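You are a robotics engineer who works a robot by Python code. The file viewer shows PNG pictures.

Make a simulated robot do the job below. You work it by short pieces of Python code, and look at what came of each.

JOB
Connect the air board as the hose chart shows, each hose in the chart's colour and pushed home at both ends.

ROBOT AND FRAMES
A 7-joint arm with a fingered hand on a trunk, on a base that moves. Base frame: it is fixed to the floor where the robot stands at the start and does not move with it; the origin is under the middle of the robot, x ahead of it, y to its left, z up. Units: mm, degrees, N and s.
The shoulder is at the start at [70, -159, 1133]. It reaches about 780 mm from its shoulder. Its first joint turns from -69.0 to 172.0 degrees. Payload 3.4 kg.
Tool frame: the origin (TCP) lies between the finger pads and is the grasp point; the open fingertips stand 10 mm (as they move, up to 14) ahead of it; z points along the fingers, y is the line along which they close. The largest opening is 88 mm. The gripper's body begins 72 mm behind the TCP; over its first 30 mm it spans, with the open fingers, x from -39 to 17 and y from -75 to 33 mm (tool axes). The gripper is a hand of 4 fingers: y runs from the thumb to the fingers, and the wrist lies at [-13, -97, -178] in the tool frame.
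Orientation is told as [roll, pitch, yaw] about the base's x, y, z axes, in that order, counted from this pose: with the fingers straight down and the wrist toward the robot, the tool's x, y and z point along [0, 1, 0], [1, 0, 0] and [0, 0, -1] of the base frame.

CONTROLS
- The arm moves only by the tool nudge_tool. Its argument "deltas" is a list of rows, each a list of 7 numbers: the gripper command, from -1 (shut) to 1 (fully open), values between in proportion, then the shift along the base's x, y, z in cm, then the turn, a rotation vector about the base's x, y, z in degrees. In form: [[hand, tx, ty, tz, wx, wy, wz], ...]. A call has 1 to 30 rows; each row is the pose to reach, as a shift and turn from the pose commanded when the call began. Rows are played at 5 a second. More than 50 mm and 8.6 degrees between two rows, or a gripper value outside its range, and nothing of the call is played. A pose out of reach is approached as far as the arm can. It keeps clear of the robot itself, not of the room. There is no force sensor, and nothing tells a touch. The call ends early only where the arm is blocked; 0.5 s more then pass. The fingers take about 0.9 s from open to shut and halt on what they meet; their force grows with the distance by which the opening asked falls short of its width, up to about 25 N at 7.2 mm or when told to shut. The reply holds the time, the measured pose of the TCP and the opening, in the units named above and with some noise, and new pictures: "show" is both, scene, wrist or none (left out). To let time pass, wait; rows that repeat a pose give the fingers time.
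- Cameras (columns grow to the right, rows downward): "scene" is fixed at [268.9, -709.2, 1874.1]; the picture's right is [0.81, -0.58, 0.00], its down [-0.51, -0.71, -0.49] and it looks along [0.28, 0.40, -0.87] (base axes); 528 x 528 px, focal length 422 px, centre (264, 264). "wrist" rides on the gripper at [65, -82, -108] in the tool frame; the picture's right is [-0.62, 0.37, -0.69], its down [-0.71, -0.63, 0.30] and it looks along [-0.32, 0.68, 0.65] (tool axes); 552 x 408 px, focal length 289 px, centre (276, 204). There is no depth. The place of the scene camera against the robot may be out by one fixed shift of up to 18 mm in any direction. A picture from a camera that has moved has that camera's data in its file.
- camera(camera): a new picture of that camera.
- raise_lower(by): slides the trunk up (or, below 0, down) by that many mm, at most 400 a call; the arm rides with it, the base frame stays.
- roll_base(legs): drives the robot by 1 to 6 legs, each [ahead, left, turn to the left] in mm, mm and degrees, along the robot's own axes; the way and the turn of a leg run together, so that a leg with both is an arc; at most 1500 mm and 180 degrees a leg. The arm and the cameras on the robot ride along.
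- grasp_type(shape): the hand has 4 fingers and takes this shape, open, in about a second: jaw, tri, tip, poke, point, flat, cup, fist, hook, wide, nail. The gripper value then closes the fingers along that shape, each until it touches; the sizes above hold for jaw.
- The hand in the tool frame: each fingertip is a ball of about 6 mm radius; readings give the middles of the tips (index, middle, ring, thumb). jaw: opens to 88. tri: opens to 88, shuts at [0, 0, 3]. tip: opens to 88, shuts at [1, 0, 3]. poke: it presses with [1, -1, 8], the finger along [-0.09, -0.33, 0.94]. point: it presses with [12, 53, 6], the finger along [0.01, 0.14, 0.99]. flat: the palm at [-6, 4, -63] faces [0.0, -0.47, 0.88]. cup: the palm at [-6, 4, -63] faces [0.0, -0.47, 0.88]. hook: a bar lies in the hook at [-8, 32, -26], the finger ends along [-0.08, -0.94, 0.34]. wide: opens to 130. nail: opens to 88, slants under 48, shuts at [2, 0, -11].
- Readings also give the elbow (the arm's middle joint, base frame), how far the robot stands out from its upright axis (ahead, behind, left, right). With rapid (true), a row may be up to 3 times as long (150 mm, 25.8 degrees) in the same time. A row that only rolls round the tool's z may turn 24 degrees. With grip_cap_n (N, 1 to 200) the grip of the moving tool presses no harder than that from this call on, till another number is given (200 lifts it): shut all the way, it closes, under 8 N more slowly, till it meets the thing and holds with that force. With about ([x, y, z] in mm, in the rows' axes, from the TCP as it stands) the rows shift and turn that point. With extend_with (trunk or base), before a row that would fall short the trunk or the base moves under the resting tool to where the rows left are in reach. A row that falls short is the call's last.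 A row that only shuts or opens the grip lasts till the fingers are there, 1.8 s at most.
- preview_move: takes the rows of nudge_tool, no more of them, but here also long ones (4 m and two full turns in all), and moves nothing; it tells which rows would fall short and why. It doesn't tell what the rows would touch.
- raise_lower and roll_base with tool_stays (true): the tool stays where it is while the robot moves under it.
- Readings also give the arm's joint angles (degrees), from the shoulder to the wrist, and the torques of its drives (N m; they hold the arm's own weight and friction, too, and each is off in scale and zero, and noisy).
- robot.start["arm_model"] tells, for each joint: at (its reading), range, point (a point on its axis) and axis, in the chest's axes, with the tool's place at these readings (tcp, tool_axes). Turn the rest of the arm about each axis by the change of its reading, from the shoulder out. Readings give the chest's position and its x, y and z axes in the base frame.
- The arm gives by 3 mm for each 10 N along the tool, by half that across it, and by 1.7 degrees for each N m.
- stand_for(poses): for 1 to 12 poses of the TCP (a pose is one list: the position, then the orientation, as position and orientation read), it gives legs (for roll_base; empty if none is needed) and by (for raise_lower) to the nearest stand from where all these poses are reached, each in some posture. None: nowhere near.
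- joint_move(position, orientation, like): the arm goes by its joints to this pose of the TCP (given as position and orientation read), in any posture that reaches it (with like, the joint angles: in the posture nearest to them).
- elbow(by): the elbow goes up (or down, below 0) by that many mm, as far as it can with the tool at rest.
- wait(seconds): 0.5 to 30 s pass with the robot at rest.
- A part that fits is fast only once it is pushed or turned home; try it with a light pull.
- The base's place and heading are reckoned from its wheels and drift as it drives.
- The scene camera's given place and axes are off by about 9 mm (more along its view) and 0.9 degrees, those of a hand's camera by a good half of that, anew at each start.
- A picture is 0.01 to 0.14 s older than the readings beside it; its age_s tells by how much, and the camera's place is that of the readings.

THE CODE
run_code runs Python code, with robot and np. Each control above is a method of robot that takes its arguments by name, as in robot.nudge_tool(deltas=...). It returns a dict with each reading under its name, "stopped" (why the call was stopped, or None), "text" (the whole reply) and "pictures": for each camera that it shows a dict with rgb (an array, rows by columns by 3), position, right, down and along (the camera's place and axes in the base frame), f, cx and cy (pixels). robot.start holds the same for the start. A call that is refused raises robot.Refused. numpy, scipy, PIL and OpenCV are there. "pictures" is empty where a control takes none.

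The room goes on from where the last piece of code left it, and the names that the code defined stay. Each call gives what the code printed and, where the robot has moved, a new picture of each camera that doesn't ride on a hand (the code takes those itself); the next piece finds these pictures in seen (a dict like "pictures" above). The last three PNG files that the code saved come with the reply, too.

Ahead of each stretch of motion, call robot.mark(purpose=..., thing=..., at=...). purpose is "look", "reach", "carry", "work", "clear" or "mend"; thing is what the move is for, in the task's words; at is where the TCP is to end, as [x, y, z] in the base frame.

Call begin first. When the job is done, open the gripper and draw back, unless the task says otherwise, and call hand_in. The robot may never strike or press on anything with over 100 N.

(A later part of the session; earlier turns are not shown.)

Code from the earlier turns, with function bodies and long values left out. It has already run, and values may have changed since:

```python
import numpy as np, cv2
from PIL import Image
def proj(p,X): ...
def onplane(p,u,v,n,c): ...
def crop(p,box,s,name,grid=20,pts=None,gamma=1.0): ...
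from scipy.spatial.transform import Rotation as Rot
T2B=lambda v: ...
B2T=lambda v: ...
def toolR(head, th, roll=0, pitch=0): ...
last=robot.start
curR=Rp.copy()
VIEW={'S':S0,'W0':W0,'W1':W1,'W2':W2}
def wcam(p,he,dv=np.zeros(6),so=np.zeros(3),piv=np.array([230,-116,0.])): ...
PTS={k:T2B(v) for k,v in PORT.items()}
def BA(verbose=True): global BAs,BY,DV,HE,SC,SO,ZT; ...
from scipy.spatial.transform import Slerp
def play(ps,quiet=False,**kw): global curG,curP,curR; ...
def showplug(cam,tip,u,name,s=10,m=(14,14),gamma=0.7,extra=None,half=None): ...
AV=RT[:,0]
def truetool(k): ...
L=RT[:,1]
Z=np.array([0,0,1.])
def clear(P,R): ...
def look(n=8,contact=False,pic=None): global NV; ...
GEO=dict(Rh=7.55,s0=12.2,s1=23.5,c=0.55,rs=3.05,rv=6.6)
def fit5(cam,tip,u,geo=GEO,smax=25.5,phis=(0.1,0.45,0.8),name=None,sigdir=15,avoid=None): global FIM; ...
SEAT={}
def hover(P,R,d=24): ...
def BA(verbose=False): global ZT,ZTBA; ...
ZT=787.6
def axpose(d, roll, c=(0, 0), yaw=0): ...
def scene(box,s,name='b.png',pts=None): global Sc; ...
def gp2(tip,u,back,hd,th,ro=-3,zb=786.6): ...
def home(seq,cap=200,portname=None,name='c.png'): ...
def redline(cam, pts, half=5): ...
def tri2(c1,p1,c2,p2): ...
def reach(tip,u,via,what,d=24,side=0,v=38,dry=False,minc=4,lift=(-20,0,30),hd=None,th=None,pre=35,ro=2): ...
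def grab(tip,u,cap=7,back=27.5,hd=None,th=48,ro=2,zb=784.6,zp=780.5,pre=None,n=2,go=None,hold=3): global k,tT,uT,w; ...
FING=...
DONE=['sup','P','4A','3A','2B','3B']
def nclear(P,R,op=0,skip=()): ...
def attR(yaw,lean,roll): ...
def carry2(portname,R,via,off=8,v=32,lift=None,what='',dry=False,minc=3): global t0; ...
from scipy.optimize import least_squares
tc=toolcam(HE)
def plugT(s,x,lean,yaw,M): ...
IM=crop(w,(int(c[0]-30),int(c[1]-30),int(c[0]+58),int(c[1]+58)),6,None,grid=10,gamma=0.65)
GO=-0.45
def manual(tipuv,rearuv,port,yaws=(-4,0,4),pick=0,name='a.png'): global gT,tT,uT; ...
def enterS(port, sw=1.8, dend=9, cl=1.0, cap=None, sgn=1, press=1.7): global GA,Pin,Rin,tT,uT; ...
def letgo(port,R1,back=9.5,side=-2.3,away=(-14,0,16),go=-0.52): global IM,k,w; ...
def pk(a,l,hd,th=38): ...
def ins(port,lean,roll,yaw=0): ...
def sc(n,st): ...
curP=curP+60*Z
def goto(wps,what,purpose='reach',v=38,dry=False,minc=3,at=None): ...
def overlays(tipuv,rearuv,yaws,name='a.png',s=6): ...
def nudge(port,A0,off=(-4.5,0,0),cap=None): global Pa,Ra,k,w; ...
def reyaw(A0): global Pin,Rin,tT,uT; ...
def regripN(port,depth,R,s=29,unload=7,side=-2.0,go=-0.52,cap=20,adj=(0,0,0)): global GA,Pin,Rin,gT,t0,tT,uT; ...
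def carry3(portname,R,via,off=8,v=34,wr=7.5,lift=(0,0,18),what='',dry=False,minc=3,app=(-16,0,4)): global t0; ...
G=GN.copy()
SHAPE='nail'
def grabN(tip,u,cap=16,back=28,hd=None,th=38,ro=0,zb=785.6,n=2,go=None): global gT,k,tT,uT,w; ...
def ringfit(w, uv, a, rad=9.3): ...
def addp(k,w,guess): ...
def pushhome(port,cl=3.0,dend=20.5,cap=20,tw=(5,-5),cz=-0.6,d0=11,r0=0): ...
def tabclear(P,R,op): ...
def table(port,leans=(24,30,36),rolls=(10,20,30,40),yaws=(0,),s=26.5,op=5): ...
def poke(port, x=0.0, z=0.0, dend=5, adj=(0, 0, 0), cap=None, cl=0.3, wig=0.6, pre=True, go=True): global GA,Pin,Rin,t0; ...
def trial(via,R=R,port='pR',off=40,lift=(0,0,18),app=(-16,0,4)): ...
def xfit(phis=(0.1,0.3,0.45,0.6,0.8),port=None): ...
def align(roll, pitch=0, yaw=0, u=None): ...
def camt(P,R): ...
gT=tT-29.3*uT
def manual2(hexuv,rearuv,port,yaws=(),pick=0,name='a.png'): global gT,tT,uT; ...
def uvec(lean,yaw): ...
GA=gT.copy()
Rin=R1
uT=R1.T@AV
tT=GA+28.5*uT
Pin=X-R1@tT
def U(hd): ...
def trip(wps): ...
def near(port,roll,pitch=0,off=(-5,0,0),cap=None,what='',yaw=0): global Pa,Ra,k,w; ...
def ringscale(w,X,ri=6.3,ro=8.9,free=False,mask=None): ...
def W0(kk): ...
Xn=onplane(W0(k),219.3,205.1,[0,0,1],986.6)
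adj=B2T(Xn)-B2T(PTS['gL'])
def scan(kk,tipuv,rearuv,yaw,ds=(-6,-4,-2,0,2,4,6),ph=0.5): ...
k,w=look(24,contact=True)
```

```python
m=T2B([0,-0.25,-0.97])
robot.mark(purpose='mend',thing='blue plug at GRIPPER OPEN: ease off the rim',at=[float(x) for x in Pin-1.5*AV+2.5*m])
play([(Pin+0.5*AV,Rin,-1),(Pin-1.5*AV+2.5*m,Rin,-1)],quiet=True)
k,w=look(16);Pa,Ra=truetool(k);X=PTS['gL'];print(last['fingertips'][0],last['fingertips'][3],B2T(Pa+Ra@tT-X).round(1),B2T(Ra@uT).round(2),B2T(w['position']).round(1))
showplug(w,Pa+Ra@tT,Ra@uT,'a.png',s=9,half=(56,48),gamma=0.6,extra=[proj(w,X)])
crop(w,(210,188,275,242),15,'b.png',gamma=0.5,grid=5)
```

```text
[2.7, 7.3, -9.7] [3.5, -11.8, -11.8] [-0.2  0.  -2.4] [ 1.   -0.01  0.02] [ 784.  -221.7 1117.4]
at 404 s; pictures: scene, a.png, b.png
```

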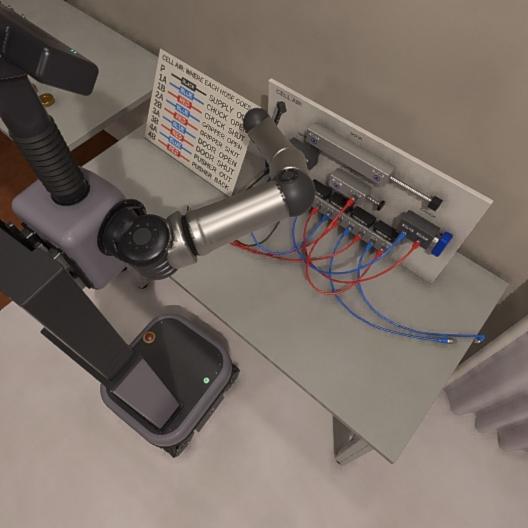

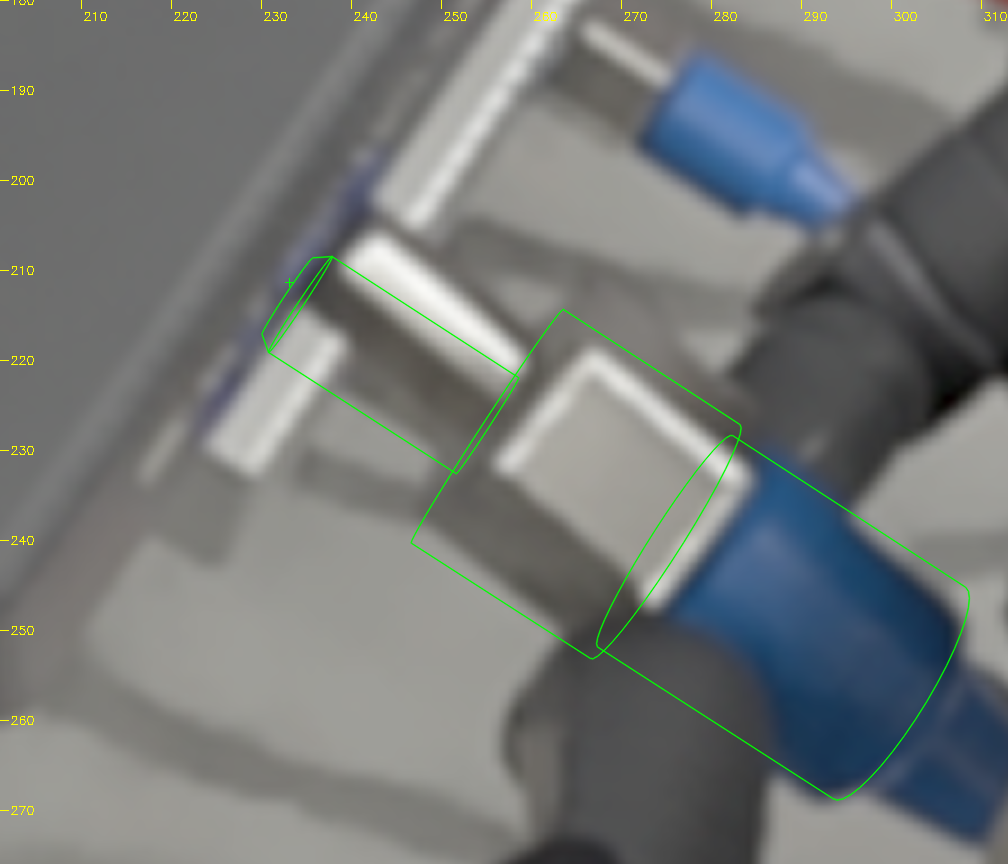

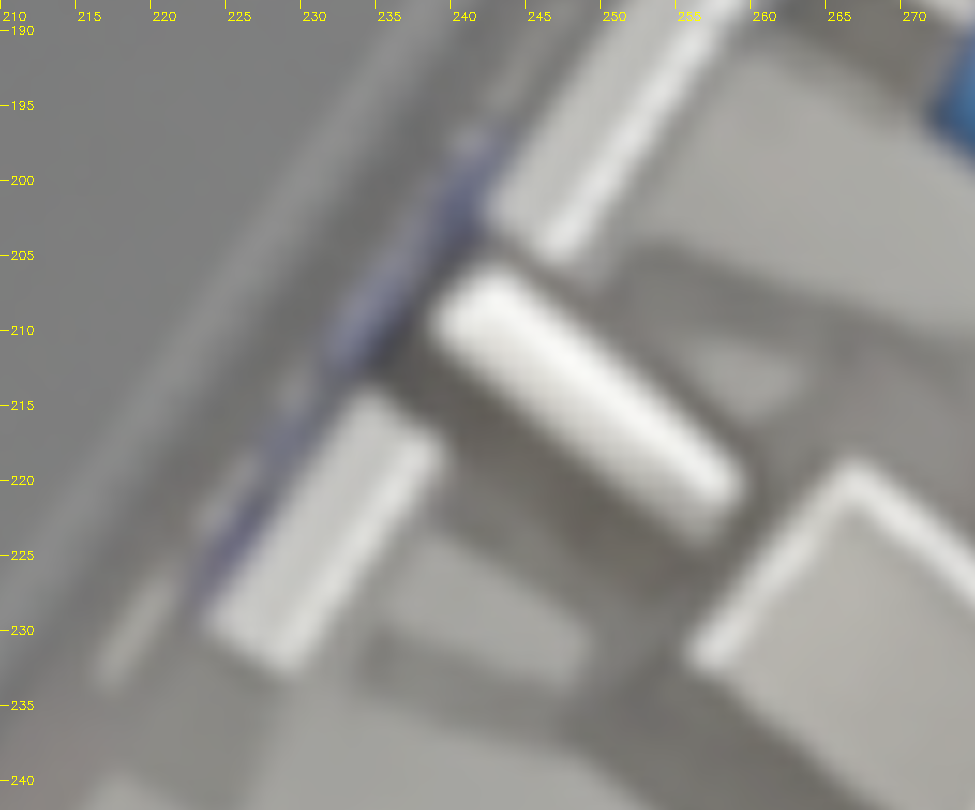

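```python
manual(np.array([237.3,208.3]),np.array([299.3,256.3]),'gL',yaws=(-6,-3,0),pick=-2)
xfit(phis=(0.57,),port='gL')
scan(k,np.array([237.3,208.3]),np.array([299.3,256.3]),-2,ph=0.57)
print(ringfit(w,np.array([233,212.5]),794.4))
```

```text
yaw -6 s,x,lean [27.3  2.4 22.2] [-1.  -0.6  0.8  0.9] tip-port [-0.1 -3.2 -3.5] [ 0.99 -0.11 -0.02]
yaw -3 s,x,lean [27.3  2.3 18. ] [-0.9 -0.7  0.7  1. ] tip-port [-0.3 -2.6 -1.2] [ 0.99 -0.09  0.06]
yaw 0 s,x,lean [27.3  2.4 14.1] [-0.6 -0.5  0.5  0.8] tip-port [-0.6 -2.   1.1] [ 0.99 -0.06  0.15]
yaw -2 s,x,lean [27.3  2.3 16.7] [-0.8 -0.6  0.6  1. ] tip-port [-0.4 -2.4 -0.4] [ 0.99 -0.08  0.09]
0.57 0.5 [-0.4 -2.7 -0.5] [ 0.99  -0.105  0.092] yaw -3.3 lean 16.2 [-0.03  0.12 -1.33  0.39  0.61]
W192 [27.3  2.3 16.7] [(-6.0, 0.519, -1.2), (-4.0, 0.507, -1.7), (-2.0, 0.491, -5.2), (0.0, 0.498, -3.3), (2.0, 0.506, -3.2), (4.0, 0.479, -2.4), (6.0, 0.441, -1.9)]
(array([233.44136187, 212.1503555 ]), np.float64(0.4355754494859343))
at 404 s; pictures: a.png
```

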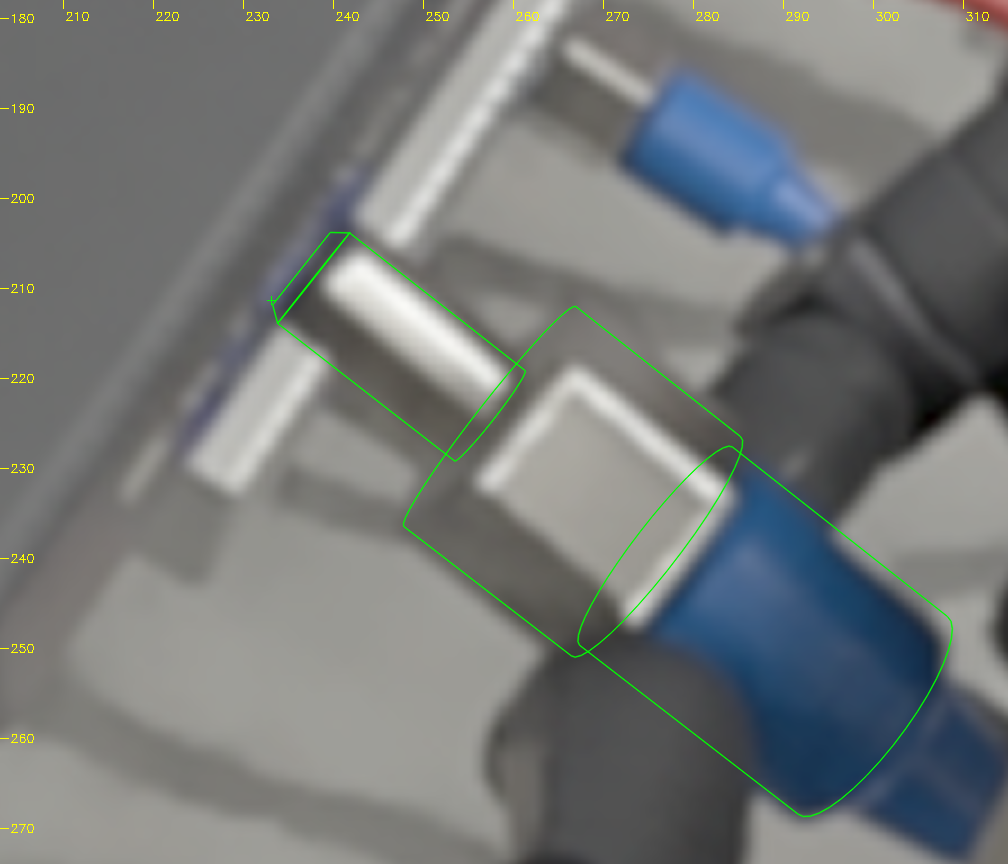

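```python
manual(np.array([237.3,208.3]),np.array([299.3,256.3]),'gL',yaws=(),pick=-3)
Xn=onplane(W0(k),233.2,212.4,[0,0,1],984.2);adj=B2T(Xn)-B2T(PTS['gL']);print(adj.round(2))
adj[0]=0.9
poke('gL',x=0,adj=adj,dend=3.8,wig=0.6,cl=0.2)
crop(w,(215,190,280,244),15,'b.png',gamma=0.5,grid=5)
```

```text
yaw -3 s,x,lean [27.3  2.3 18. ] [-0.9 -0.7  0.7  1. ] tip-port [-0.3 -2.6 -1.2] [ 0.99 -0.09  0.06]
[-0.14 -0.29 -2.64]
gap 1.2 m [-0.   -0.26 -0.97] shift [ 1.2  2.3 -1.4] clear (25.4, 'thenar', 'gripper') (16.1, 'thTip', 'gripper')
defl [-1.2 -1.2 -0.6] F [3.1 0.2 1.1] tips [ 2.7  7.3 -9.7] [  2.6 -13.  -11.9] sep 20.4 tip-port [ 3.5 -0.8 -3.6]
clock 405.9
at 406 s; pictures: scene, c.png, a.png, b.png
```

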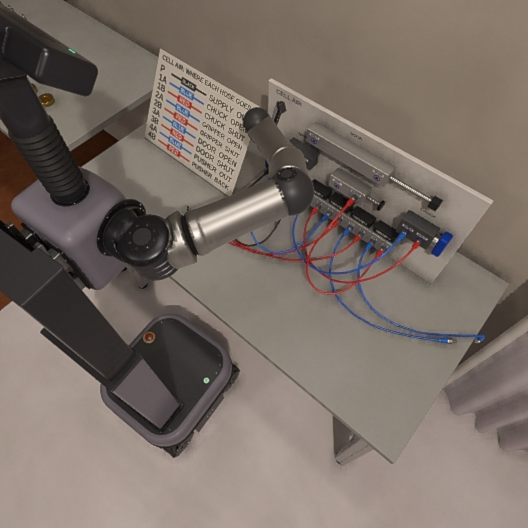

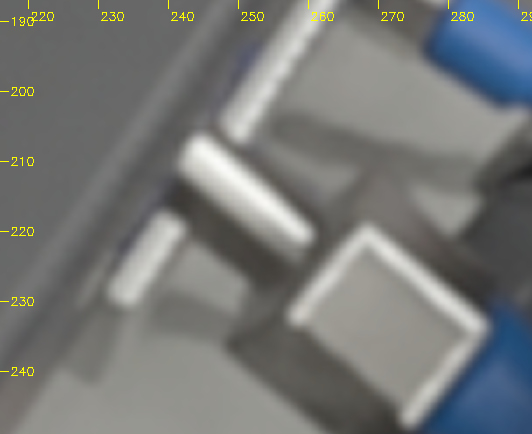

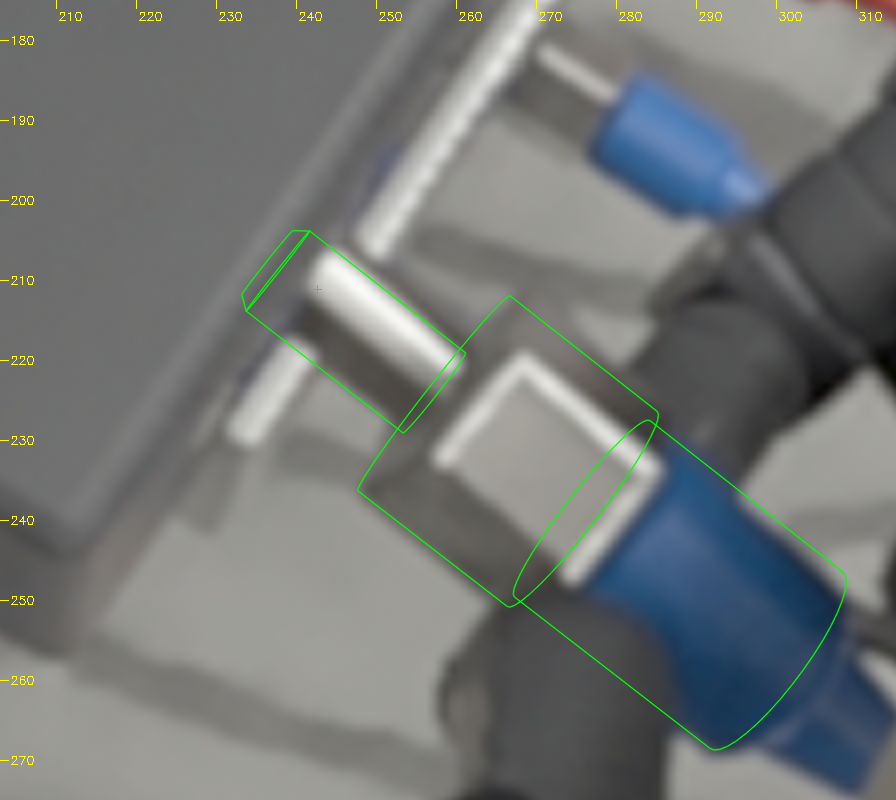

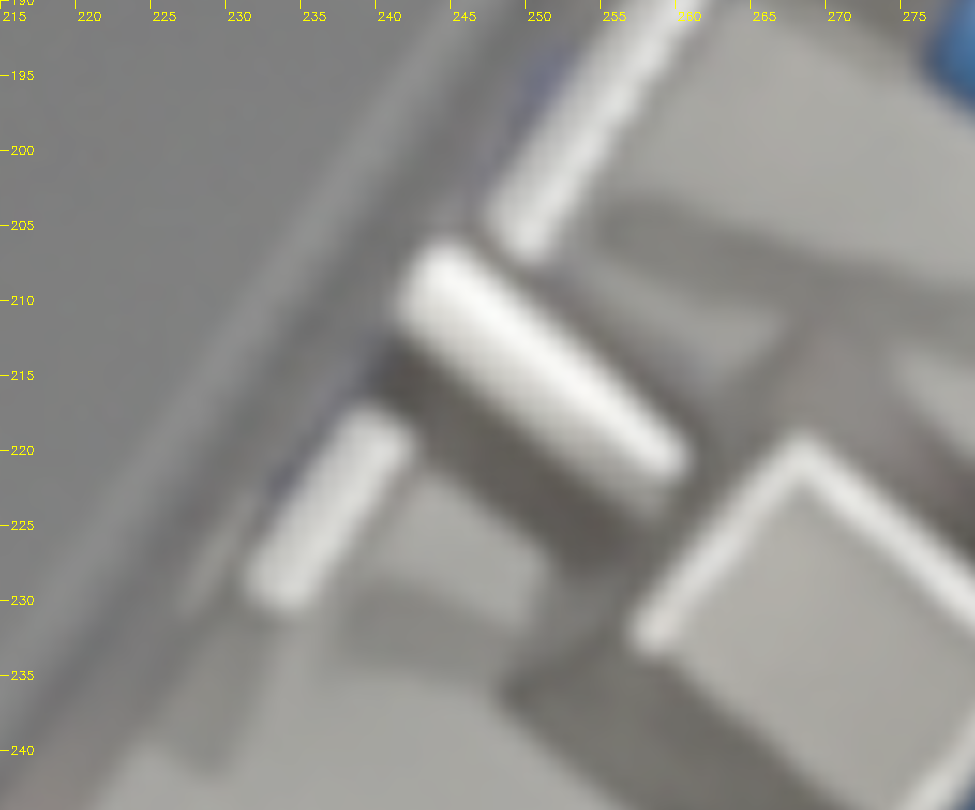

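```python
manual2(np.array([256.3,224.5]),np.array([299.8,256.3]),'gL',yaws=(-3,2),pick=0)
Pa,Ra=truetool(k);Tt=Pa+Ra@tT;print('tip',B2T(Tt-PTS['gL']).round(1),'pinch',B2T(Pa+Ra@gT-PTS['gL']).round(1),'cmd pinch',B2T(curP+curR@gT-PTS['gL']).round(1))
xfit(phis=(0.57,),port='gL')
```

```text
yaw -3 s,x,lean [28.   3.1 20.7] [-0.4 -0.3  0.3  0.4] tip-port [ 4.  -0.1 -4. ] [ 1.   -0.07  0.02] tilt 0.021
yaw 2 s,x,lean [28.3  3.2 14.6] [ 0.1  0.1 -0.1 -0.1] tip-port [ 3.6  1.  -0.2] [ 0.99 -0.03  0.15] tilt 0.161
yaw 0 s,x,lean [28.2  3.1 16.9] [-0.1 -0.1  0.1  0.2] tip-port [ 3.8  0.6 -1.7] [ 0.99 -0.05  0.1 ] tilt 0.107
tip [ 3.8  0.6 -1.7] pinch [-24.2   1.9  -4.5] cmd pinch [-22.9   3.1  -3.9]
0.57 0.55 [ 3.2  0.1 -1.1] [ 0.99  -0.066  0.127] yaw -0.4 lean 15.1 [-0.52 -0.26 -1.39 -1.23  0.61]
at 406 s; pictures: a.png
```

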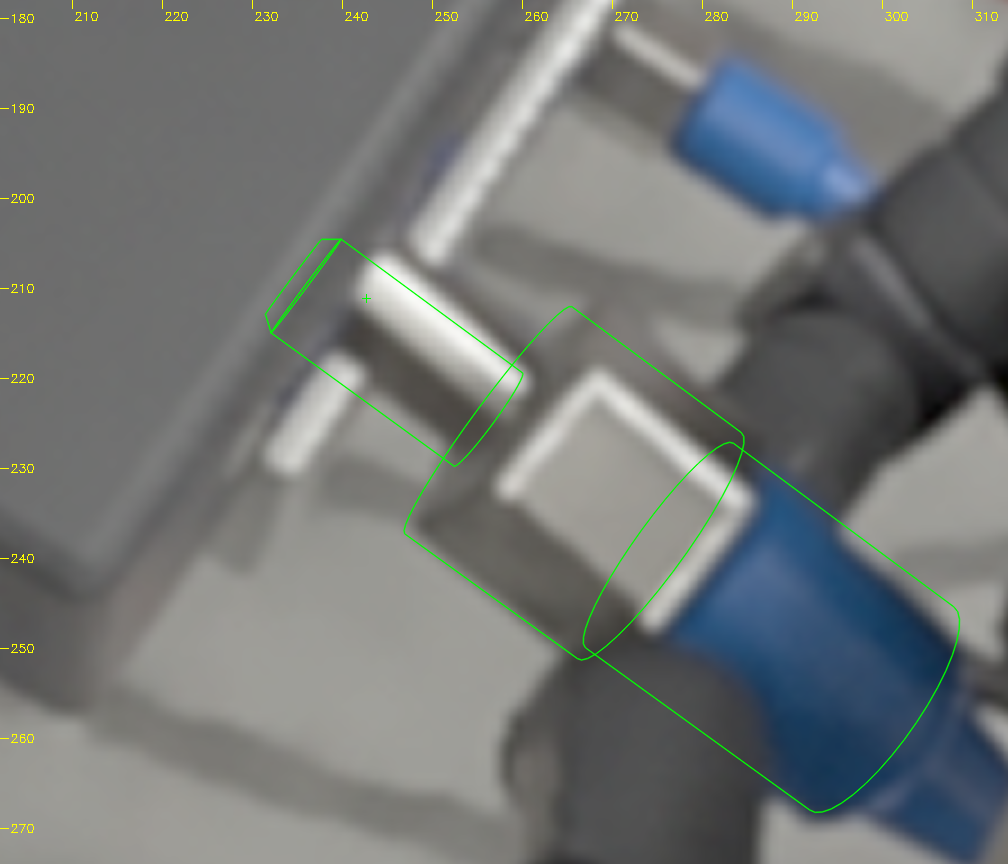

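```python
def onaxis(port,adj,s,R=None):
    global Pin,Rin,GA,uT,tT
    Rin=curR.copy() if R is None else R;GA=gT.copy();uT=Rin.T@AV;tT=GA+s*uT;Pin=PTS[port]+T2B(adj)-Rin@tT
onaxis('gL',(0.9,0.1,-1.5),27.5)
print(B2T(curP-Pin).round(1))
F=home([(4.6,0,2.2,-1.0),(5.6,1,1.5,0.4),(7,-1,1.4,1.0),(8.5,1,1.6,1.3),(10,0,1.8,1.5)],cap=20,portname='gL')
Pa,Ra=truetool(k);showplug(w,Pa+Ra@tT,Ra@uT,'a.png',s=8,half=(56,50),gamma=0.6,extra=[proj(w,PTS['gL'])]);print(last['clock'])
```

```text
[ 3.7  3.  -2.4]
defl [-3.3 -1.6 -1.3] F [7.3 0.8 3.9] tips [ 2.7  7.3 -9.7] [  0.5 -11.1 -11.7] sep 18.6 tip-port [ 7.7  0.2 -1.5]
407.5
at 407 s; pictures: scene, c.png, a.png
```

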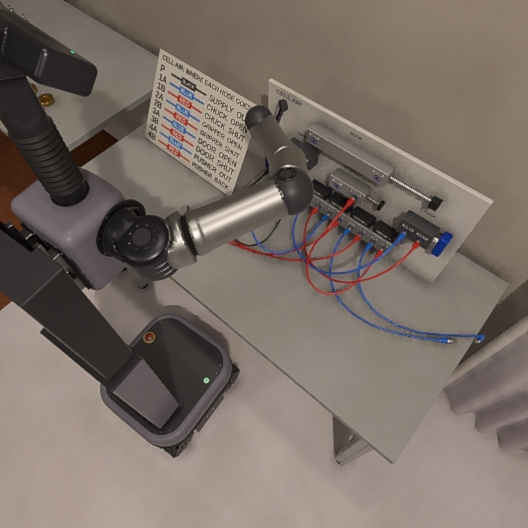

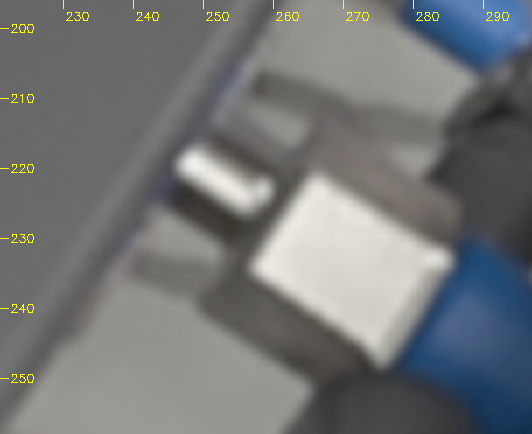

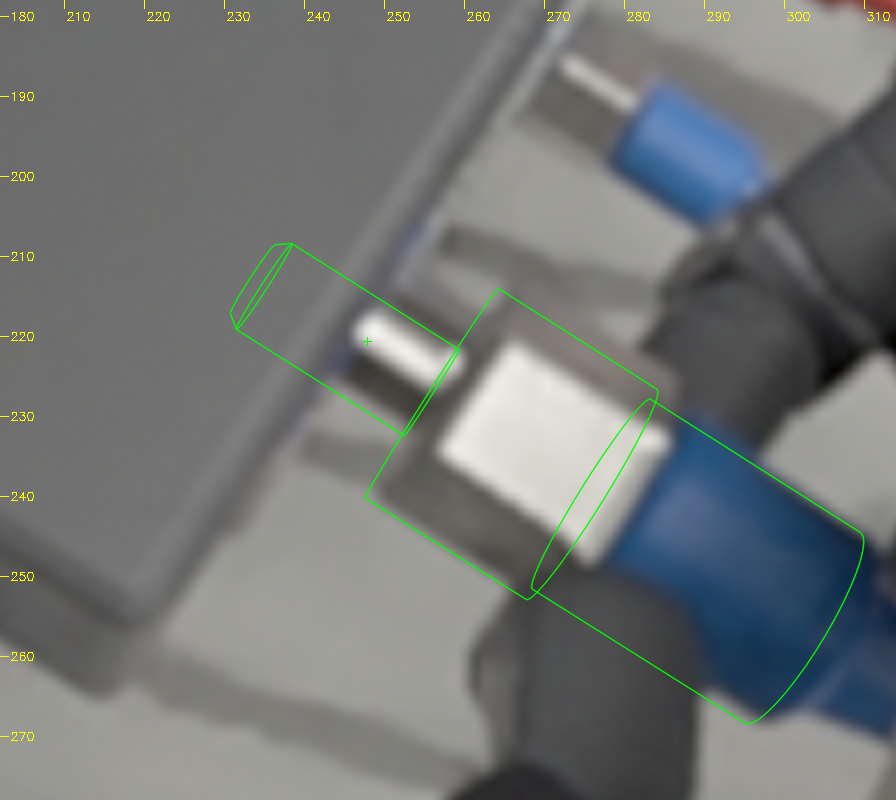

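```python
seq=[(11.5,0,1.9,1.8),(13,0,2.1,2.1),(15,3,2.3,2.4),(16.5,0,2.5,2.6),(18,-3,2.7,2.8),(20,0,2.9,3.0),(21,0,3.0,3.1)]
print([clear(*axpose(min(d-2,13),r,(0,0))[:2])[0] for d,r,_,_ in seq])
F=home(seq,cap=22,portname='gL');X=PTS['gL']+T2B([0.9,0.1,-1.5]);showplug(w,X+12.2*AV,AV,'a.png',s=8,half=(62,50),gamma=0.6,extra=[proj(w,X)]);print(last['clock'])
```

```text
[20.0, 18.5, 16.5, 16.5, 16.5, 16.5, 16.5]
defl [-7.6 -1.8 -1.6] F [16.4  3.2  4. ] tips [ 2.7  7.3 -9.7] [  0.5 -11.1 -11.7] sep 18.6 tip-port [14.4  1.1 -0.1]
409.1
at 409 s; pictures: scene, c.png, a.png
```

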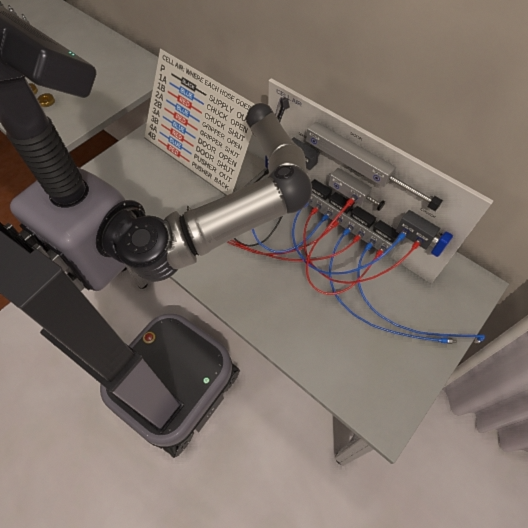

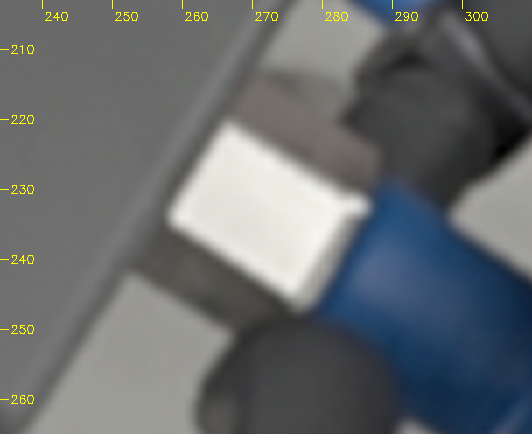

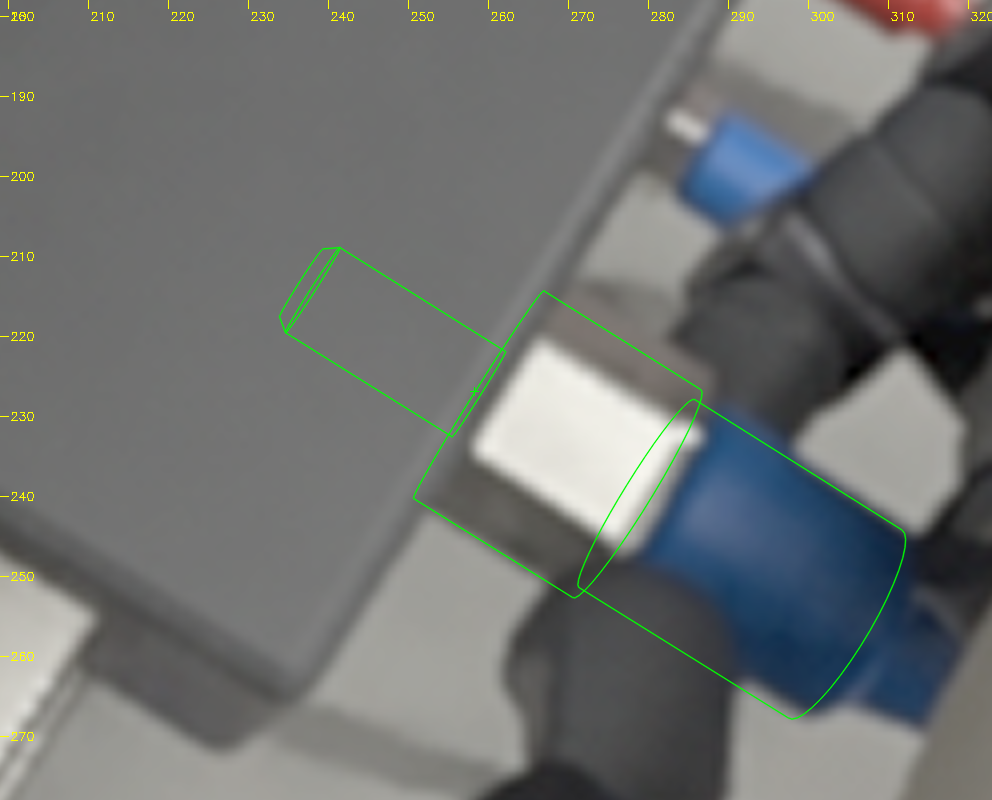

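```python
def letgo(port,R1,back=9.5,side=-2.3,away=(-14,0,16),go=-0.52,dz=0):
    global k,w,IM
    P0=curP-back*AV+side*L+dz*Z;P1=P0+T2B(away);sl=Slerp([0,1],Rot.from_matrix([curR,R1]))
    robot.mark(purpose='clear',thing='plug in port '+port,at=[float(x) for x in P1])
    up=-curR[:,2];up=up-(up@AV)*AV;up/=np.linalg.norm(up)
    play([(P0+2*AV,curR,-1),(P0,curR,go),(P0+(P1-P0)*0.2+5*up,sl(0.3).as_matrix(),go),(P0+(P1-P0)*0.6+4*up,sl(0.67).as_matrix(),go),(P1,R1,go)],quiet=True)
    k,w=look(8);c=proj(w,PTS[port]);IM=crop(w,(int(c[0]-30),int(c[1]-30),int(c[0]+58),int(c[1]+58)),6,None,grid=10,gamma=0.65);SEAT[port]=IM
    Image.fromarray(np.hstack([IM,cv2.resize(w['rgb'],(714,528),interpolation=cv2.INTER_CUBIC)])).save('a.png')
    if port not in DONE: DONE.append(port)
letgo('gL',attR(3,35,14),back=9.5,side=-2.2,dz=-2.5,away=(-20,-3,16));print(DONE,last['clock'],np.round(last['joint angles']))
print(ringscale(W0(k),PTS['gR'])[0::2],proj(w,PTS['gR']))
```

```text
['sup', 'P', '4A', '3A', '2B', '3B', '4B', '2A', '1B', '1A', 'cR', 'cL', 'pR', 'gL'] 410.8 [104.  38.  65. 106.  59.  86.   0.]
(array([1.20922964, 1.23647481, 1.01442914, 1.10152028]), array([842.8079463 , -79.10479622, 988.08411552])) [253.54975612 170.15636673]
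at 411 s; pictures: scene, a.png
```

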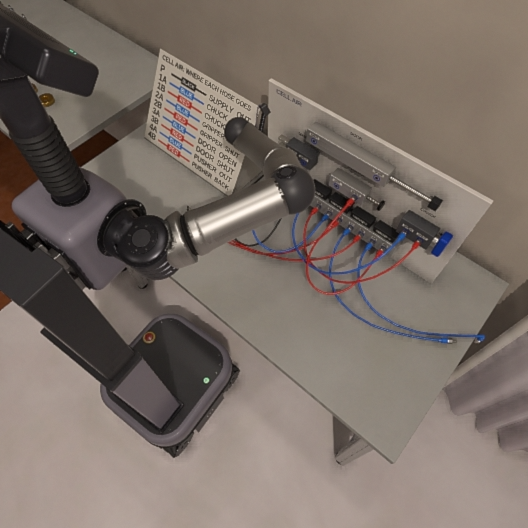

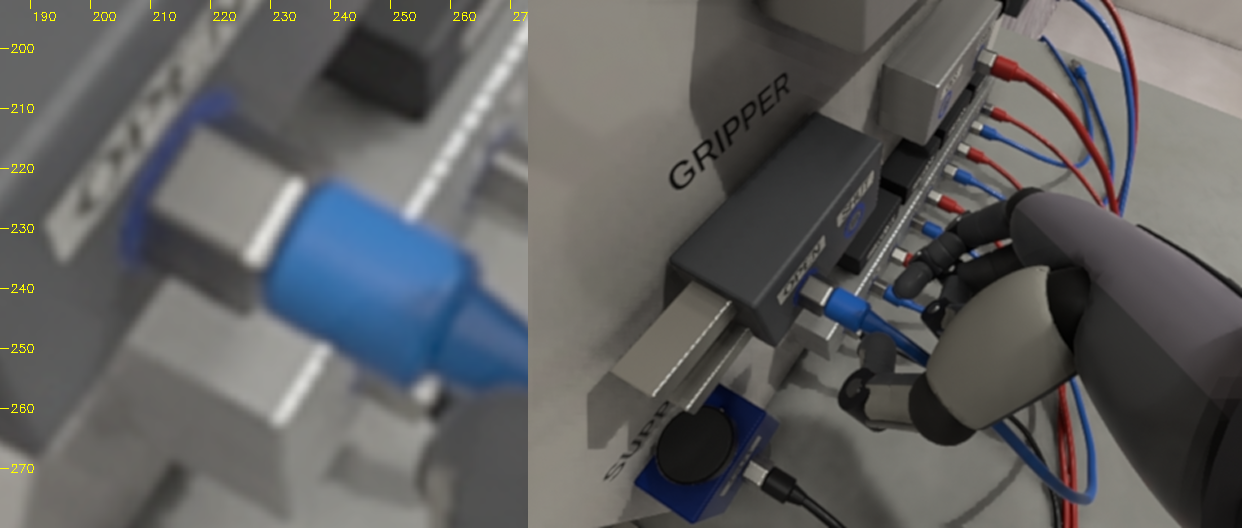

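```python
addp(k,w,{'gR':proj(w,PTS['gR'])+[-0.5,0]})
hd=62;u=U(hd);tip=T2B([568,-26,ZT]);P,R=gp2(tip,u,28,hd,38,0)
t4=T2B([571,-79,ZT]);u4=U(70)
def segd(X,a,b): s=np.clip((X-a)@(b-a)/((b-a)@(b-a)),0,1);return np.linalg.norm(X-a-s*(b-a))
print(sorted((round(segd(P+R@(np.array(c,float)+[0,sg*8,0]),t4,t4-45*u4)-rad-7.5,1),nm) for nm,c,rad,sg in FING[SHAPE])[:4])
Rg=attR(0,22,27);Pg=PTS['gR']-(40+28)*AV-Rg@G
A=[(T2B([720,-225,1018]),attR(10,38,8),GO),(T2B([625,-125,910]),toolR(42,38,0),GO),(hover(P,R,30),R,GO)]
Cc=[(P,R,-1),(P+[0,0,18],R,-1),(T2B([545,-115,865]),toolR(52,42,4),-1),(T2B([595,-235,980]),toolR(25,38,16),-1),(T2B([680,-292,1005]),attR(5,28,26),-1),(Pg,Rg,-1)]
print(trip(A));print(trip(A+Cc))
if 'fall short' not in trip(A+Cc)[3]:
    goto(A,'free plug of the red hose from 2B',at=P)
    k,w=look(6);Image.fromarray(cv2.resize(w['rgb'],None,fx=1.5,fy=1.5,interpolation=cv2.INTER_CUBIC)).save('c.png')
    showplug(w,tip,u,'a.png',s=5,half=(80,60))
    scene((160,150,400,310),4,'b.png')
```

```text
gR [-0.8  0.2] 0.14; Traceback (most recent call last):
  File "code79", line 6, in BA
    z=ZT;_BA(verbose);ZTBA=ZT;ZT=z
         ~~~^^^^^^^^^
  File "code15", line 55, in BA
    s=least_squares(res,x0,loss='soft_l1',f_scale=2);x=s.x;BAs=s
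  File "code15", line 42, in res
    X=x[n2:].reshape(-1,3);c=cams(x);dv=x[n0:n1].reshape(-1,6);so=x[n1:n2].reshape(-1,3)
                             ~~~~^^^
  File "code15", line 36, in cams
    c={'S':adj(S0,x[:6])}
           ~~~^^^^^^^^^^
TypeError: 'numpy.ndarray' object is not callable
at 411 s; pictures: none, as the robot has not moved
```

```python
import linecache,re
found={}
for fn,(a_,b_,lines,d_) in [(k_,v_) for k_,v_ in linecache.cache.items() if k_.startswith('code') and len(v_)==4]:
    for i,l_ in enumerate(lines):
        mm=re.match(r'def (\w+)\(',l_)
        if mm: found.setdefault(mm.group(1),[]).append((fn,i))
bad=[n for n in found if not callable(globals().get(n))];print(bad)
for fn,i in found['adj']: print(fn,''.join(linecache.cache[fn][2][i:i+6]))
print({n:found[n] for n in ('near','scan','trip','trial','align','poke','segd','W0','camt','uvec','U','onaxis','xfit','manual2','ringscale')})
```

```text
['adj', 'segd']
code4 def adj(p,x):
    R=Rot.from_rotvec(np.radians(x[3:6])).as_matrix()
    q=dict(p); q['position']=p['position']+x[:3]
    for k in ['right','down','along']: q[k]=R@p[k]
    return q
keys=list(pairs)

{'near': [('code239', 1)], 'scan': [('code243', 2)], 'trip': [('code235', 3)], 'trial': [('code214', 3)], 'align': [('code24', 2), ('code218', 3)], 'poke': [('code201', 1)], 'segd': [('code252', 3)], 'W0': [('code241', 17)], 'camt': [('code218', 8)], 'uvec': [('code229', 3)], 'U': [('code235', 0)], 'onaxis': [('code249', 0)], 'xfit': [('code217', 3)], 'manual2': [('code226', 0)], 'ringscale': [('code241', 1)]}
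at 411 s; pictures: none, as the robot has not moved
```

```python
fn,i=found['adj'][0];exec(''.join(linecache.cache[fn][2][i:i+5]),globals())
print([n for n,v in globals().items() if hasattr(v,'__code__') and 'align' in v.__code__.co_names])
BA();print({p:B2T(PTS[p]).round(1).tolist() for p in ('gL','gR','pL','dL','dR')})
hd=62;u=U(hd);tip=T2B([568,-26,ZT]);P,R=gp2(tip,u,28,hd,38,0)
t4=T2B([571,-79,ZT]);u4=U(70)
def segd(X,a,b): s=np.clip((X-a)@(b-a)/((b-a)@(b-a)),0,1);return np.linalg.norm(X-a-s*(b-a))
print(sorted((round(segd(P+R@(np.array(c,float)+[0,sg*8,0]),t4,t4-45*u4)-rad-7.5,1),nm) for nm,c,rad,sg in FING[SHAPE])[:4])
Rg=attR(0,22,27);Pg=PTS['gR']-(40+28)*AV-Rg@G
A=[(T2B([720,-225,1018]),attR(10,38,8),GO),(T2B([625,-125,910]),toolR(42,38,0),GO),(hover(P,R,30),R,GO)]
Cc=[(P,R,-1),(P+[0,0,18],R,-1),(T2B([545,-115,865]),toolR(52,42,4),-1),(T2B([595,-235,980]),toolR(25,38,16),-1),(T2B([680,-292,1005]),attR(5,28,26),-1),(Pg,Rg,-1)]
print(trip(A));tr=trip(A+Cc);print(tr)
if 'fall short' not in tr[3]:
    goto(A,'free plug of the red hose from 2B',at=P)
    k,w=look(6);Image.fromarray(cv2.resize(w['rgb'],None,fx=1.5,fy=1.5,interpolation=cv2.INTER_CUBIC)).save('c.png')
    showplug(w,tip,u,'a.png',s=5,half=(80,60))
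    scene((160,150,400,310),4,'b.png')
```

```text
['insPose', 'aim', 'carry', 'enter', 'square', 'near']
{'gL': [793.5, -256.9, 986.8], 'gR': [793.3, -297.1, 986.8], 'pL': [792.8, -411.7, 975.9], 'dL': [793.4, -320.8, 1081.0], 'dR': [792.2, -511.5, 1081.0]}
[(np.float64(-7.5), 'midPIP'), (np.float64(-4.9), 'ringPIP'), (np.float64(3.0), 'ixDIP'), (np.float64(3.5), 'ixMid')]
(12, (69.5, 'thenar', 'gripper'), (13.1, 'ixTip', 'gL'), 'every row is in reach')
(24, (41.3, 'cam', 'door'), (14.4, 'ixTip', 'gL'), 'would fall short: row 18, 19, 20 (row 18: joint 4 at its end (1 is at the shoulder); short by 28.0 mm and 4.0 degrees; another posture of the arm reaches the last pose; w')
at 411 s; pictures: scene
```

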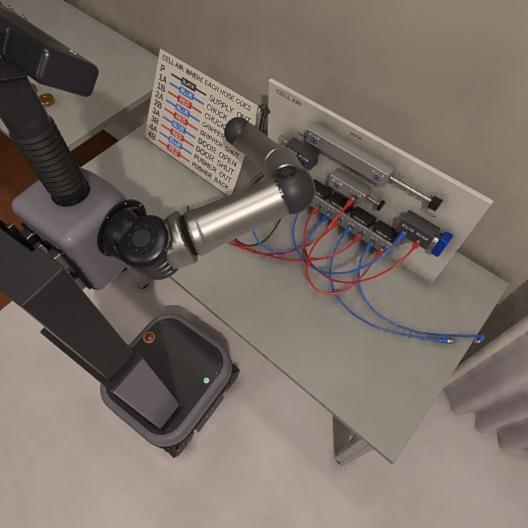

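```python
print(FING[SHAPE])
for th_ in (38,30,24):
  for dh in (0,10,20,-10,-20):
    for ro in (0,5,-5):
        P_,R_=gp2(tip,u,28,hd+dh,th_,ro,785.6)
        d=sorted((round(float(segd(P_+R_@(np.array(c,float)+[0,sg*8,0]),t4,t4-45*u4)-rad-7.5),1),nm) for nm,c,rad,sg in FING[SHAPE])[:2]
        low=sorted((round(float((P_+R_@(np.array(c,float)+[0,sg*8,0]))[2]-rad-780.5),1),nm) for nm,c,rad,sg in FING[SHAPE])[:3]
        print(th_,dh,ro,d,low)
```

```text
[('thIP', [1, -34, -19], 8, -1), ('thProx', [0, -40, -36], 8, -0.7), ('thMCP', [0, -45, -53], 11, -0.4), ('thTip', [2, -14, -11], 6.3, -1), ('ixTip', [2, 8, -11], 5.3, 1), ('ixDIP', [1, 23, -13], 6, 1), ('ixPIP', [0, 42, -25], 7.5, 0.7), ('ixMid', [0, 33, -18], 6.5, 0.85), ('midPIP', [-13, 22, -30], 8, 0), ('ringPIP', [-27, 20, -36], 8, 0)]
38 0 0 [(-8.0, 'midPIP'), (-5.0, 'ringPIP')] [(-1.3, 'thTip'), (-1.2, 'ringPIP'), (-0.3, 'ixTip')]
38 0 5 [(-9.2, 'midPIP'), (-4.8, 'ringPIP')] [(-2.9, 'ringPIP'), (-2.7, 'ixDIP'), (-1.7, 'ixTip')]
38 0 -5 [(-6.5, 'midPIP'), (-4.6, 'ringPIP')] [(-3.2, 'thTip'), (-1.0, 'thIP'), (0.6, 'ringPIP')]
38 10 0 [(-11.6, 'ringPIP'), (-11.2, 'midPIP')] [(-1.3, 'thTip'), (-1.2, 'ringPIP'), (-0.3, 'ixTip')]
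38 10 5 [(-12.9, 'midPIP'), (-11.2, 'ringPIP')] [(-2.9, 'ringPIP'), (-2.7, 'ixDIP'), (-1.7, 'ixTip')]
38 10 -5 [(-11.2, 'ringPIP'), (-9.2, 'midPIP')] [(-3.2, 'thTip'), (-1.0, 'thIP'), (0.6, 'ringPIP')]
38 20 0 [(-13.3, 'ringPIP'), (-10.4, 'midPIP')] [(-1.3, 'thTip'), (-1.2, 'ringPIP'), (-0.3, 'ixTip')]
38 20 5 [(-12.5, 'ringPIP'), (-11.4, 'midPIP')] [(-2.9, 'ringPIP'), (-2.7, 'ixDIP'), (-1.7, 'ixTip')]
38 20 -5 [(-13.0, 'ringPIP'), (-9.1, 'midPIP')] [(-3.2, 'thTip'), (-1.0, 'thIP'), (0.6, 'ringPIP')]
38 -10 0 [(-3.7, 'midPIP'), (-2.3, 'ixDIP')] [(-1.3, 'thTip'), (-1.2, 'ringPIP'), (-0.3, 'ixTip')]
38 -10 5 [(-4.5, 'midPIP'), (-1.9, 'ixMid')] [(-2.9, 'ringPIP'), (-2.7, 'ixDIP'), (-1.7, 'ixTip')]
38 -10 -5 [(-2.5, 'midPIP'), (-2.2, 'ixDIP')] [(-3.2, 'thTip'), (-1.0, 'thIP'), (0.6, 'ringPIP')]
38 -20 0 [(-7.5, 'ixDIP'), (-6.0, 'ixMid')] [(-1.3, 'thTip'), (-1.2, 'ringPIP'), (-0.3, 'ixTip')]
38 -20 5 [(-6.5, 'ixDIP'), (-6.0, 'ixMid')] [(-2.9, 'ringPIP'), (-2.7, 'ixDIP'), (-1.7, 'ixTip')]
38 -20 -5 [(-7.4, 'ixDIP'), (-4.8, 'ixMid')] [(-3.2, 'thTip'), (-1.0, 'thIP'), (0.6, 'ringPIP')]
30 0 0 [(-6.2, 'midPIP'), (-3.9, 'ringPIP')] [(-1.4, 'thTip'), (-0.4, 'ixTip'), (0.1, 'ixDIP')]
30 0 5 [(-8.1, 'midPIP'), (-5.1, 'ringPIP')] [(-2.6, 'ixDIP'), (-1.8, 'ixTip'), (-0.0, 'ixMid')]
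30 0 -5 [(-4.3, 'midPIP'), (-2.5, 'ringPIP')] [(-3.3, 'thTip'), (-0.4, 'thIP'), (1.0, 'ixTip')]
30 10 0 [(-9.2, 'ringPIP'), (-8.3, 'midPIP')] [(-1.4, 'thTip'), (-0.4, 'ixTip'), (0.1, 'ixDIP')]
30 10 5 [(-10.9, 'ringPIP'), (-10.4, 'midPIP')] [(-2.6, 'ixDIP'), (-1.8, 'ixTip'), (-0.0, 'ixMid')]
30 10 -5 [(-7.4, 'ringPIP'), (-6.3, 'midPIP')] [(-3.3, 'thTip'), (-0.4, 'thIP'), (1.0, 'ixTip')]
30 20 0 [(-10.1, 'ringPIP'), (-7.4, 'midPIP')] [(-1.4, 'thTip'), (-0.4, 'ixTip'), (0.1, 'ixDIP')]
30 20 5 [(-11.4, 'ringPIP'), (-8.7, 'midPIP')] [(-2.6, 'ixDIP'), (-1.8, 'ixTip'), (-0.0, 'ixMid')]
30 20 -5 [(-8.7, 'ringPIP'), (-5.9, 'midPIP')] [(-3.3, 'thTip'), (-0.4, 'thIP'), (1.0, 'ixTip')]
30 -10 0 [(-2.7, 'midPIP'), (-2.1, 'ixDIP')] [(-1.4, 'thTip'), (-0.4, 'ixTip'), (0.1, 'ixDIP')]
30 -10 5 [(-4.2, 'midPIP'), (-1.6, 'ixDIP')] [(-2.6, 'ixDIP'), (-1.8, 'ixTip'), (-0.0, 'ixMid')]
30 -10 -5 [(-2.1, 'ixDIP'), (-1.0, 'midPIP')] [(-3.3, 'thTip'), (-0.4, 'thIP'), (1.0, 'ixTip')]
30 -20 0 [(-7.4, 'ixDIP'), (-5.5, 'ixMid')] [(-1.4, 'thTip'), (-0.4, 'ixTip'), (0.1, 'ixDIP')]
30 -20 5 [(-6.5, 'ixDIP'), (-5.8, 'ixMid')] [(-2.6, 'ixDIP'), (-1.8, 'ixTip'), (-0.0, 'ixMid')]
30 -20 -5 [(-7.2, 'ixDIP'), (-4.2, 'ixMid')] [(-3.3, 'thTip'), (-0.4, 'thIP'), (1.0, 'ixTip')]
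24 0 0 [(-4.6, 'midPIP'), (-2.0, 'ringPIP')] [(-1.5, 'thTip'), (-0.5, 'ixTip'), (0.2, 'ixDIP')]
24 0 5 [(-6.7, 'midPIP'), (-3.7, 'ringPIP')] [(-2.5, 'ixDIP'), (-1.9, 'ixTip'), (0.4, 'ixMid')]
24 0 -5 [(-2.5, 'midPIP'), (-0.1, 'ringPIP')] [(-3.4, 'thTip'), (0.0, 'thIP'), (0.9, 'ixTip')]
24 10 0 [(-6.1, 'midPIP'), (-5.9, 'ringPIP')] [(-1.5, 'thTip'), (-0.5, 'ixTip'), (0.2, 'ixDIP')]
24 10 5 [(-8.2, 'midPIP'), (-7.9, 'ringPIP')] [(-2.5, 'ixDIP'), (-1.9, 'ixTip'), (0.4, 'ixMid')]
24 10 -5 [(-4.1, 'midPIP'), (-4.0, 'ringPIP')] [(-3.4, 'thTip'), (0.0, 'thIP'), (0.9, 'ixTip')]
24 20 0 [(-6.6, 'ringPIP'), (-5.0, 'midPIP')] [(-1.5, 'thTip'), (-0.5, 'ixTip'), (0.2, 'ixDIP')]
24 20 5 [(-8.0, 'ringPIP'), (-6.4, 'midPIP')] [(-2.5, 'ixDIP'), (-1.9, 'ixTip'), (0.4, 'ixMid')]
24 20 -5 [(-5.0, 'ringPIP'), (-3.5, 'midPIP')] [(-3.4, 'thTip'), (0.0, 'thIP'), (0.9, 'ixTip')]
24 -10 0 [(-2.0, 'ixDIP'), (-1.6, 'midPIP')] [(-1.5, 'thTip'), (-0.5, 'ixTip'), (0.2, 'ixDIP')]
24 -10 5 [(-3.5, 'midPIP'), (-1.5, 'ixDIP')] [(-2.5, 'ixDIP'), (-1.9, 'ixTip'), (0.4, 'ixMid')]
24 -10 -5 [(-1.9, 'ixDIP'), (-0.1, 'ixMid')] [(-3.4, 'thTip'), (0.0, 'thIP'), (0.9, 'ixTip')]
24 -20 0 [(-7.3, 'ixDIP'), (-5.2, 'ixMid')] [(-1.5, 'thTip'), (-0.5, 'ixTip'), (0.2, 'ixDIP')]
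24 -20 5 [(-6.4, 'ixDIP'), (-5.5, 'ixMid')] [(-2.5, 'ixDIP'), (-1.9, 'ixTip'), (0.4, 'ixMid')]
24 -20 -5 [(-7.1, 'ixDIP'), (-3.8, 'ixMid')] [(-3.4, 'thTip'), (0.0, 'thIP'), (0.9, 'ixTip')]
at 411 s; pictures: none, as the robot has not moved
```

```python
def plugd(X,t,u_):
    s=(t-X)@u_;rho=np.linalg.norm(t-X-s*u_)
    def cyl(s0,s1,r): return np.hypot(max(0,s0-s,s-s1),max(0,rho-r)) if (rho>r or s<s0 or s>s1) else rho-r
    return min(cyl(0,12.4,3.05),cyl(12.4,23.7,7.4),cyl(23.7,38.6,6.6),cyl(38.6,120,3.5))
for th_ in (38,30,24,20,16):
  for dh in (0,-5,-10,-15):
    for ro in (-2,):
        P_,R_=gp2(tip,u,28,hd+dh,th_,ro,786)
        d=sorted((round(float(plugd(P_+R_@(np.array(c,float)+[0,sg*6,0]),t4,u4)-rad),1),nm) for nm,c,rad,sg in FING[SHAPE])[:3]
        print(th_,dh,ro,d)
print([B2T(onplane(W0('W176'),*uv,[0,0,1],784)).round(0) for uv in [(162,124),(180,141),(200,154),(220,166),(260,187),(285,203)]])
print([B2T(onplane(W0('W176'),*uv,[0,0,1],784)).round(0) for uv in [(218,149),(240,162),(260,173),(290,190)]])
```

```text
38 0 -2 [(-4.8, 'ringPIP'), (-2.8, 'midPIP'), (7.8, 'ixMid')]
38 -5 -2 [(-1.2, 'ringPIP'), (-0.9, 'midPIP'), (4.8, 'ixMid')]
38 -10 -2 [(-0.8, 'midPIP'), (2.0, 'ixMid'), (2.4, 'ringPIP')]
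38 -15 -2 [(-0.6, 'ixMid'), (0.4, 'midPIP'), (2.8, 'ixDIP')]
30 0 -2 [(-3.1, 'ringPIP'), (-0.7, 'midPIP'), (8.4, 'ixMid')]
30 -5 -2 [(-0.0, 'ringPIP'), (0.8, 'midPIP'), (5.5, 'ixMid')]
30 -10 -2 [(0.9, 'midPIP'), (2.7, 'ixMid'), (3.3, 'ringPIP')]
30 -15 -2 [(0.1, 'ixMid'), (1.8, 'midPIP'), (2.9, 'ixDIP')]
24 0 -2 [(-0.9, 'ringPIP'), (1.0, 'midPIP'), (9.0, 'ixMid')]
24 -5 -2 [(1.8, 'ringPIP'), (2.3, 'midPIP'), (6.1, 'ixMid')]
24 -10 -2 [(2.4, 'midPIP'), (3.2, 'ixMid'), (4.7, 'ringPIP')]
24 -15 -2 [(0.7, 'ixMid'), (3.0, 'ixDIP'), (3.1, 'midPIP')]
20 0 -2 [(0.9, 'ringPIP'), (2.2, 'midPIP'), (9.4, 'ixMid')]
20 -5 -2 [(3.2, 'ringPIP'), (3.3, 'midPIP'), (6.5, 'ixMid')]
20 -10 -2 [(3.6, 'ixMid'), (3.6, 'midPIP'), (5.4, 'ixDIP')]
20 -15 -2 [(1.0, 'ixMid'), (3.1, 'ixDIP'), (4.1, 'midPIP')]
16 0 -2 [(2.7, 'ringPIP'), (3.4, 'midPIP'), (9.8, 'ixMid')]
16 -5 -2 [(4.3, 'midPIP'), (4.8, 'ringPIP'), (6.8, 'ixMid')]
16 -10 -2 [(4.0, 'ixMid'), (4.8, 'midPIP'), (5.5, 'ixDIP')]
16 -15 -2 [(1.4, 'ixMid'), (3.2, 'ixDIP'), (5.2, 'midPIP')]
[array([548., -68., 784.]), array([543., -96., 784.]), array([ 543., -118.,  784.]), array([ 544., -138.,  784.]), array([ 548., -174.,  784.]), array([ 548., -196.,  784.])]
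[array([ 558., -123.,  784.]), array([ 558., -145.,  784.]), array([ 560., -164.,  784.]), array([ 561., -191.,  784.])]
at 411 s; pictures: none, as the robot has not moved
```

```python
P,R=gp2(tip,u,28,55,32,-2)
A=[(T2B([720,-225,1018]),attR(10,38,8),GO),(T2B([625,-120,910]),toolR(38,36,0),GO),(hover(P,R,32),R,GO)]
Cc=[(P,R,-1),(P+[0,0,18],R,-1),(T2B([570,-120,865]),toolR(48,40,4),-1),(T2B([640,-228,975]),toolR(22,36,16),-1),(T2B([690,-290,1000]),attR(5,28,26),-1),(Pg,Rg,-1)]
print(trip(A));tr=trip(A+Cc);print(tr)
if 'fall short' not in tr[3]:
    goto(A,'free plug of the red hose from 2B',at=P)
    k,w=look(6);Image.fromarray(cv2.resize(w['rgb'],None,fx=1.5,fy=1.5,interpolation=cv2.INTER_CUBIC)).save('c.png')
    showplug(w,tip,u,'a.png',s=5,half=(80,60))
    scene((160,150,400,310),4,'b.png')
```

```text
(12, (69.5, 'thenar', 'gripper'), (13.1, 'ixTip', 'gL'), 'every row is in reach')
(24, (41.3, 'cam', 'door'), (13.9, 'ixTip', 'gL'), 'every row is in reach')
12 rows (69.5, 'thenar', 'gripper') (13.1, 'ixTip', 'gL') every row is in reach
t 414.2 tcp [547.8 -58.7 804.1] err [0.6 1.3 1. ] 0.5 gap 24.7 q [81, -3, 44, 111, 27, 91, 10]
at 414 s; pictures: scene, c.png, a.png, b.png
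```

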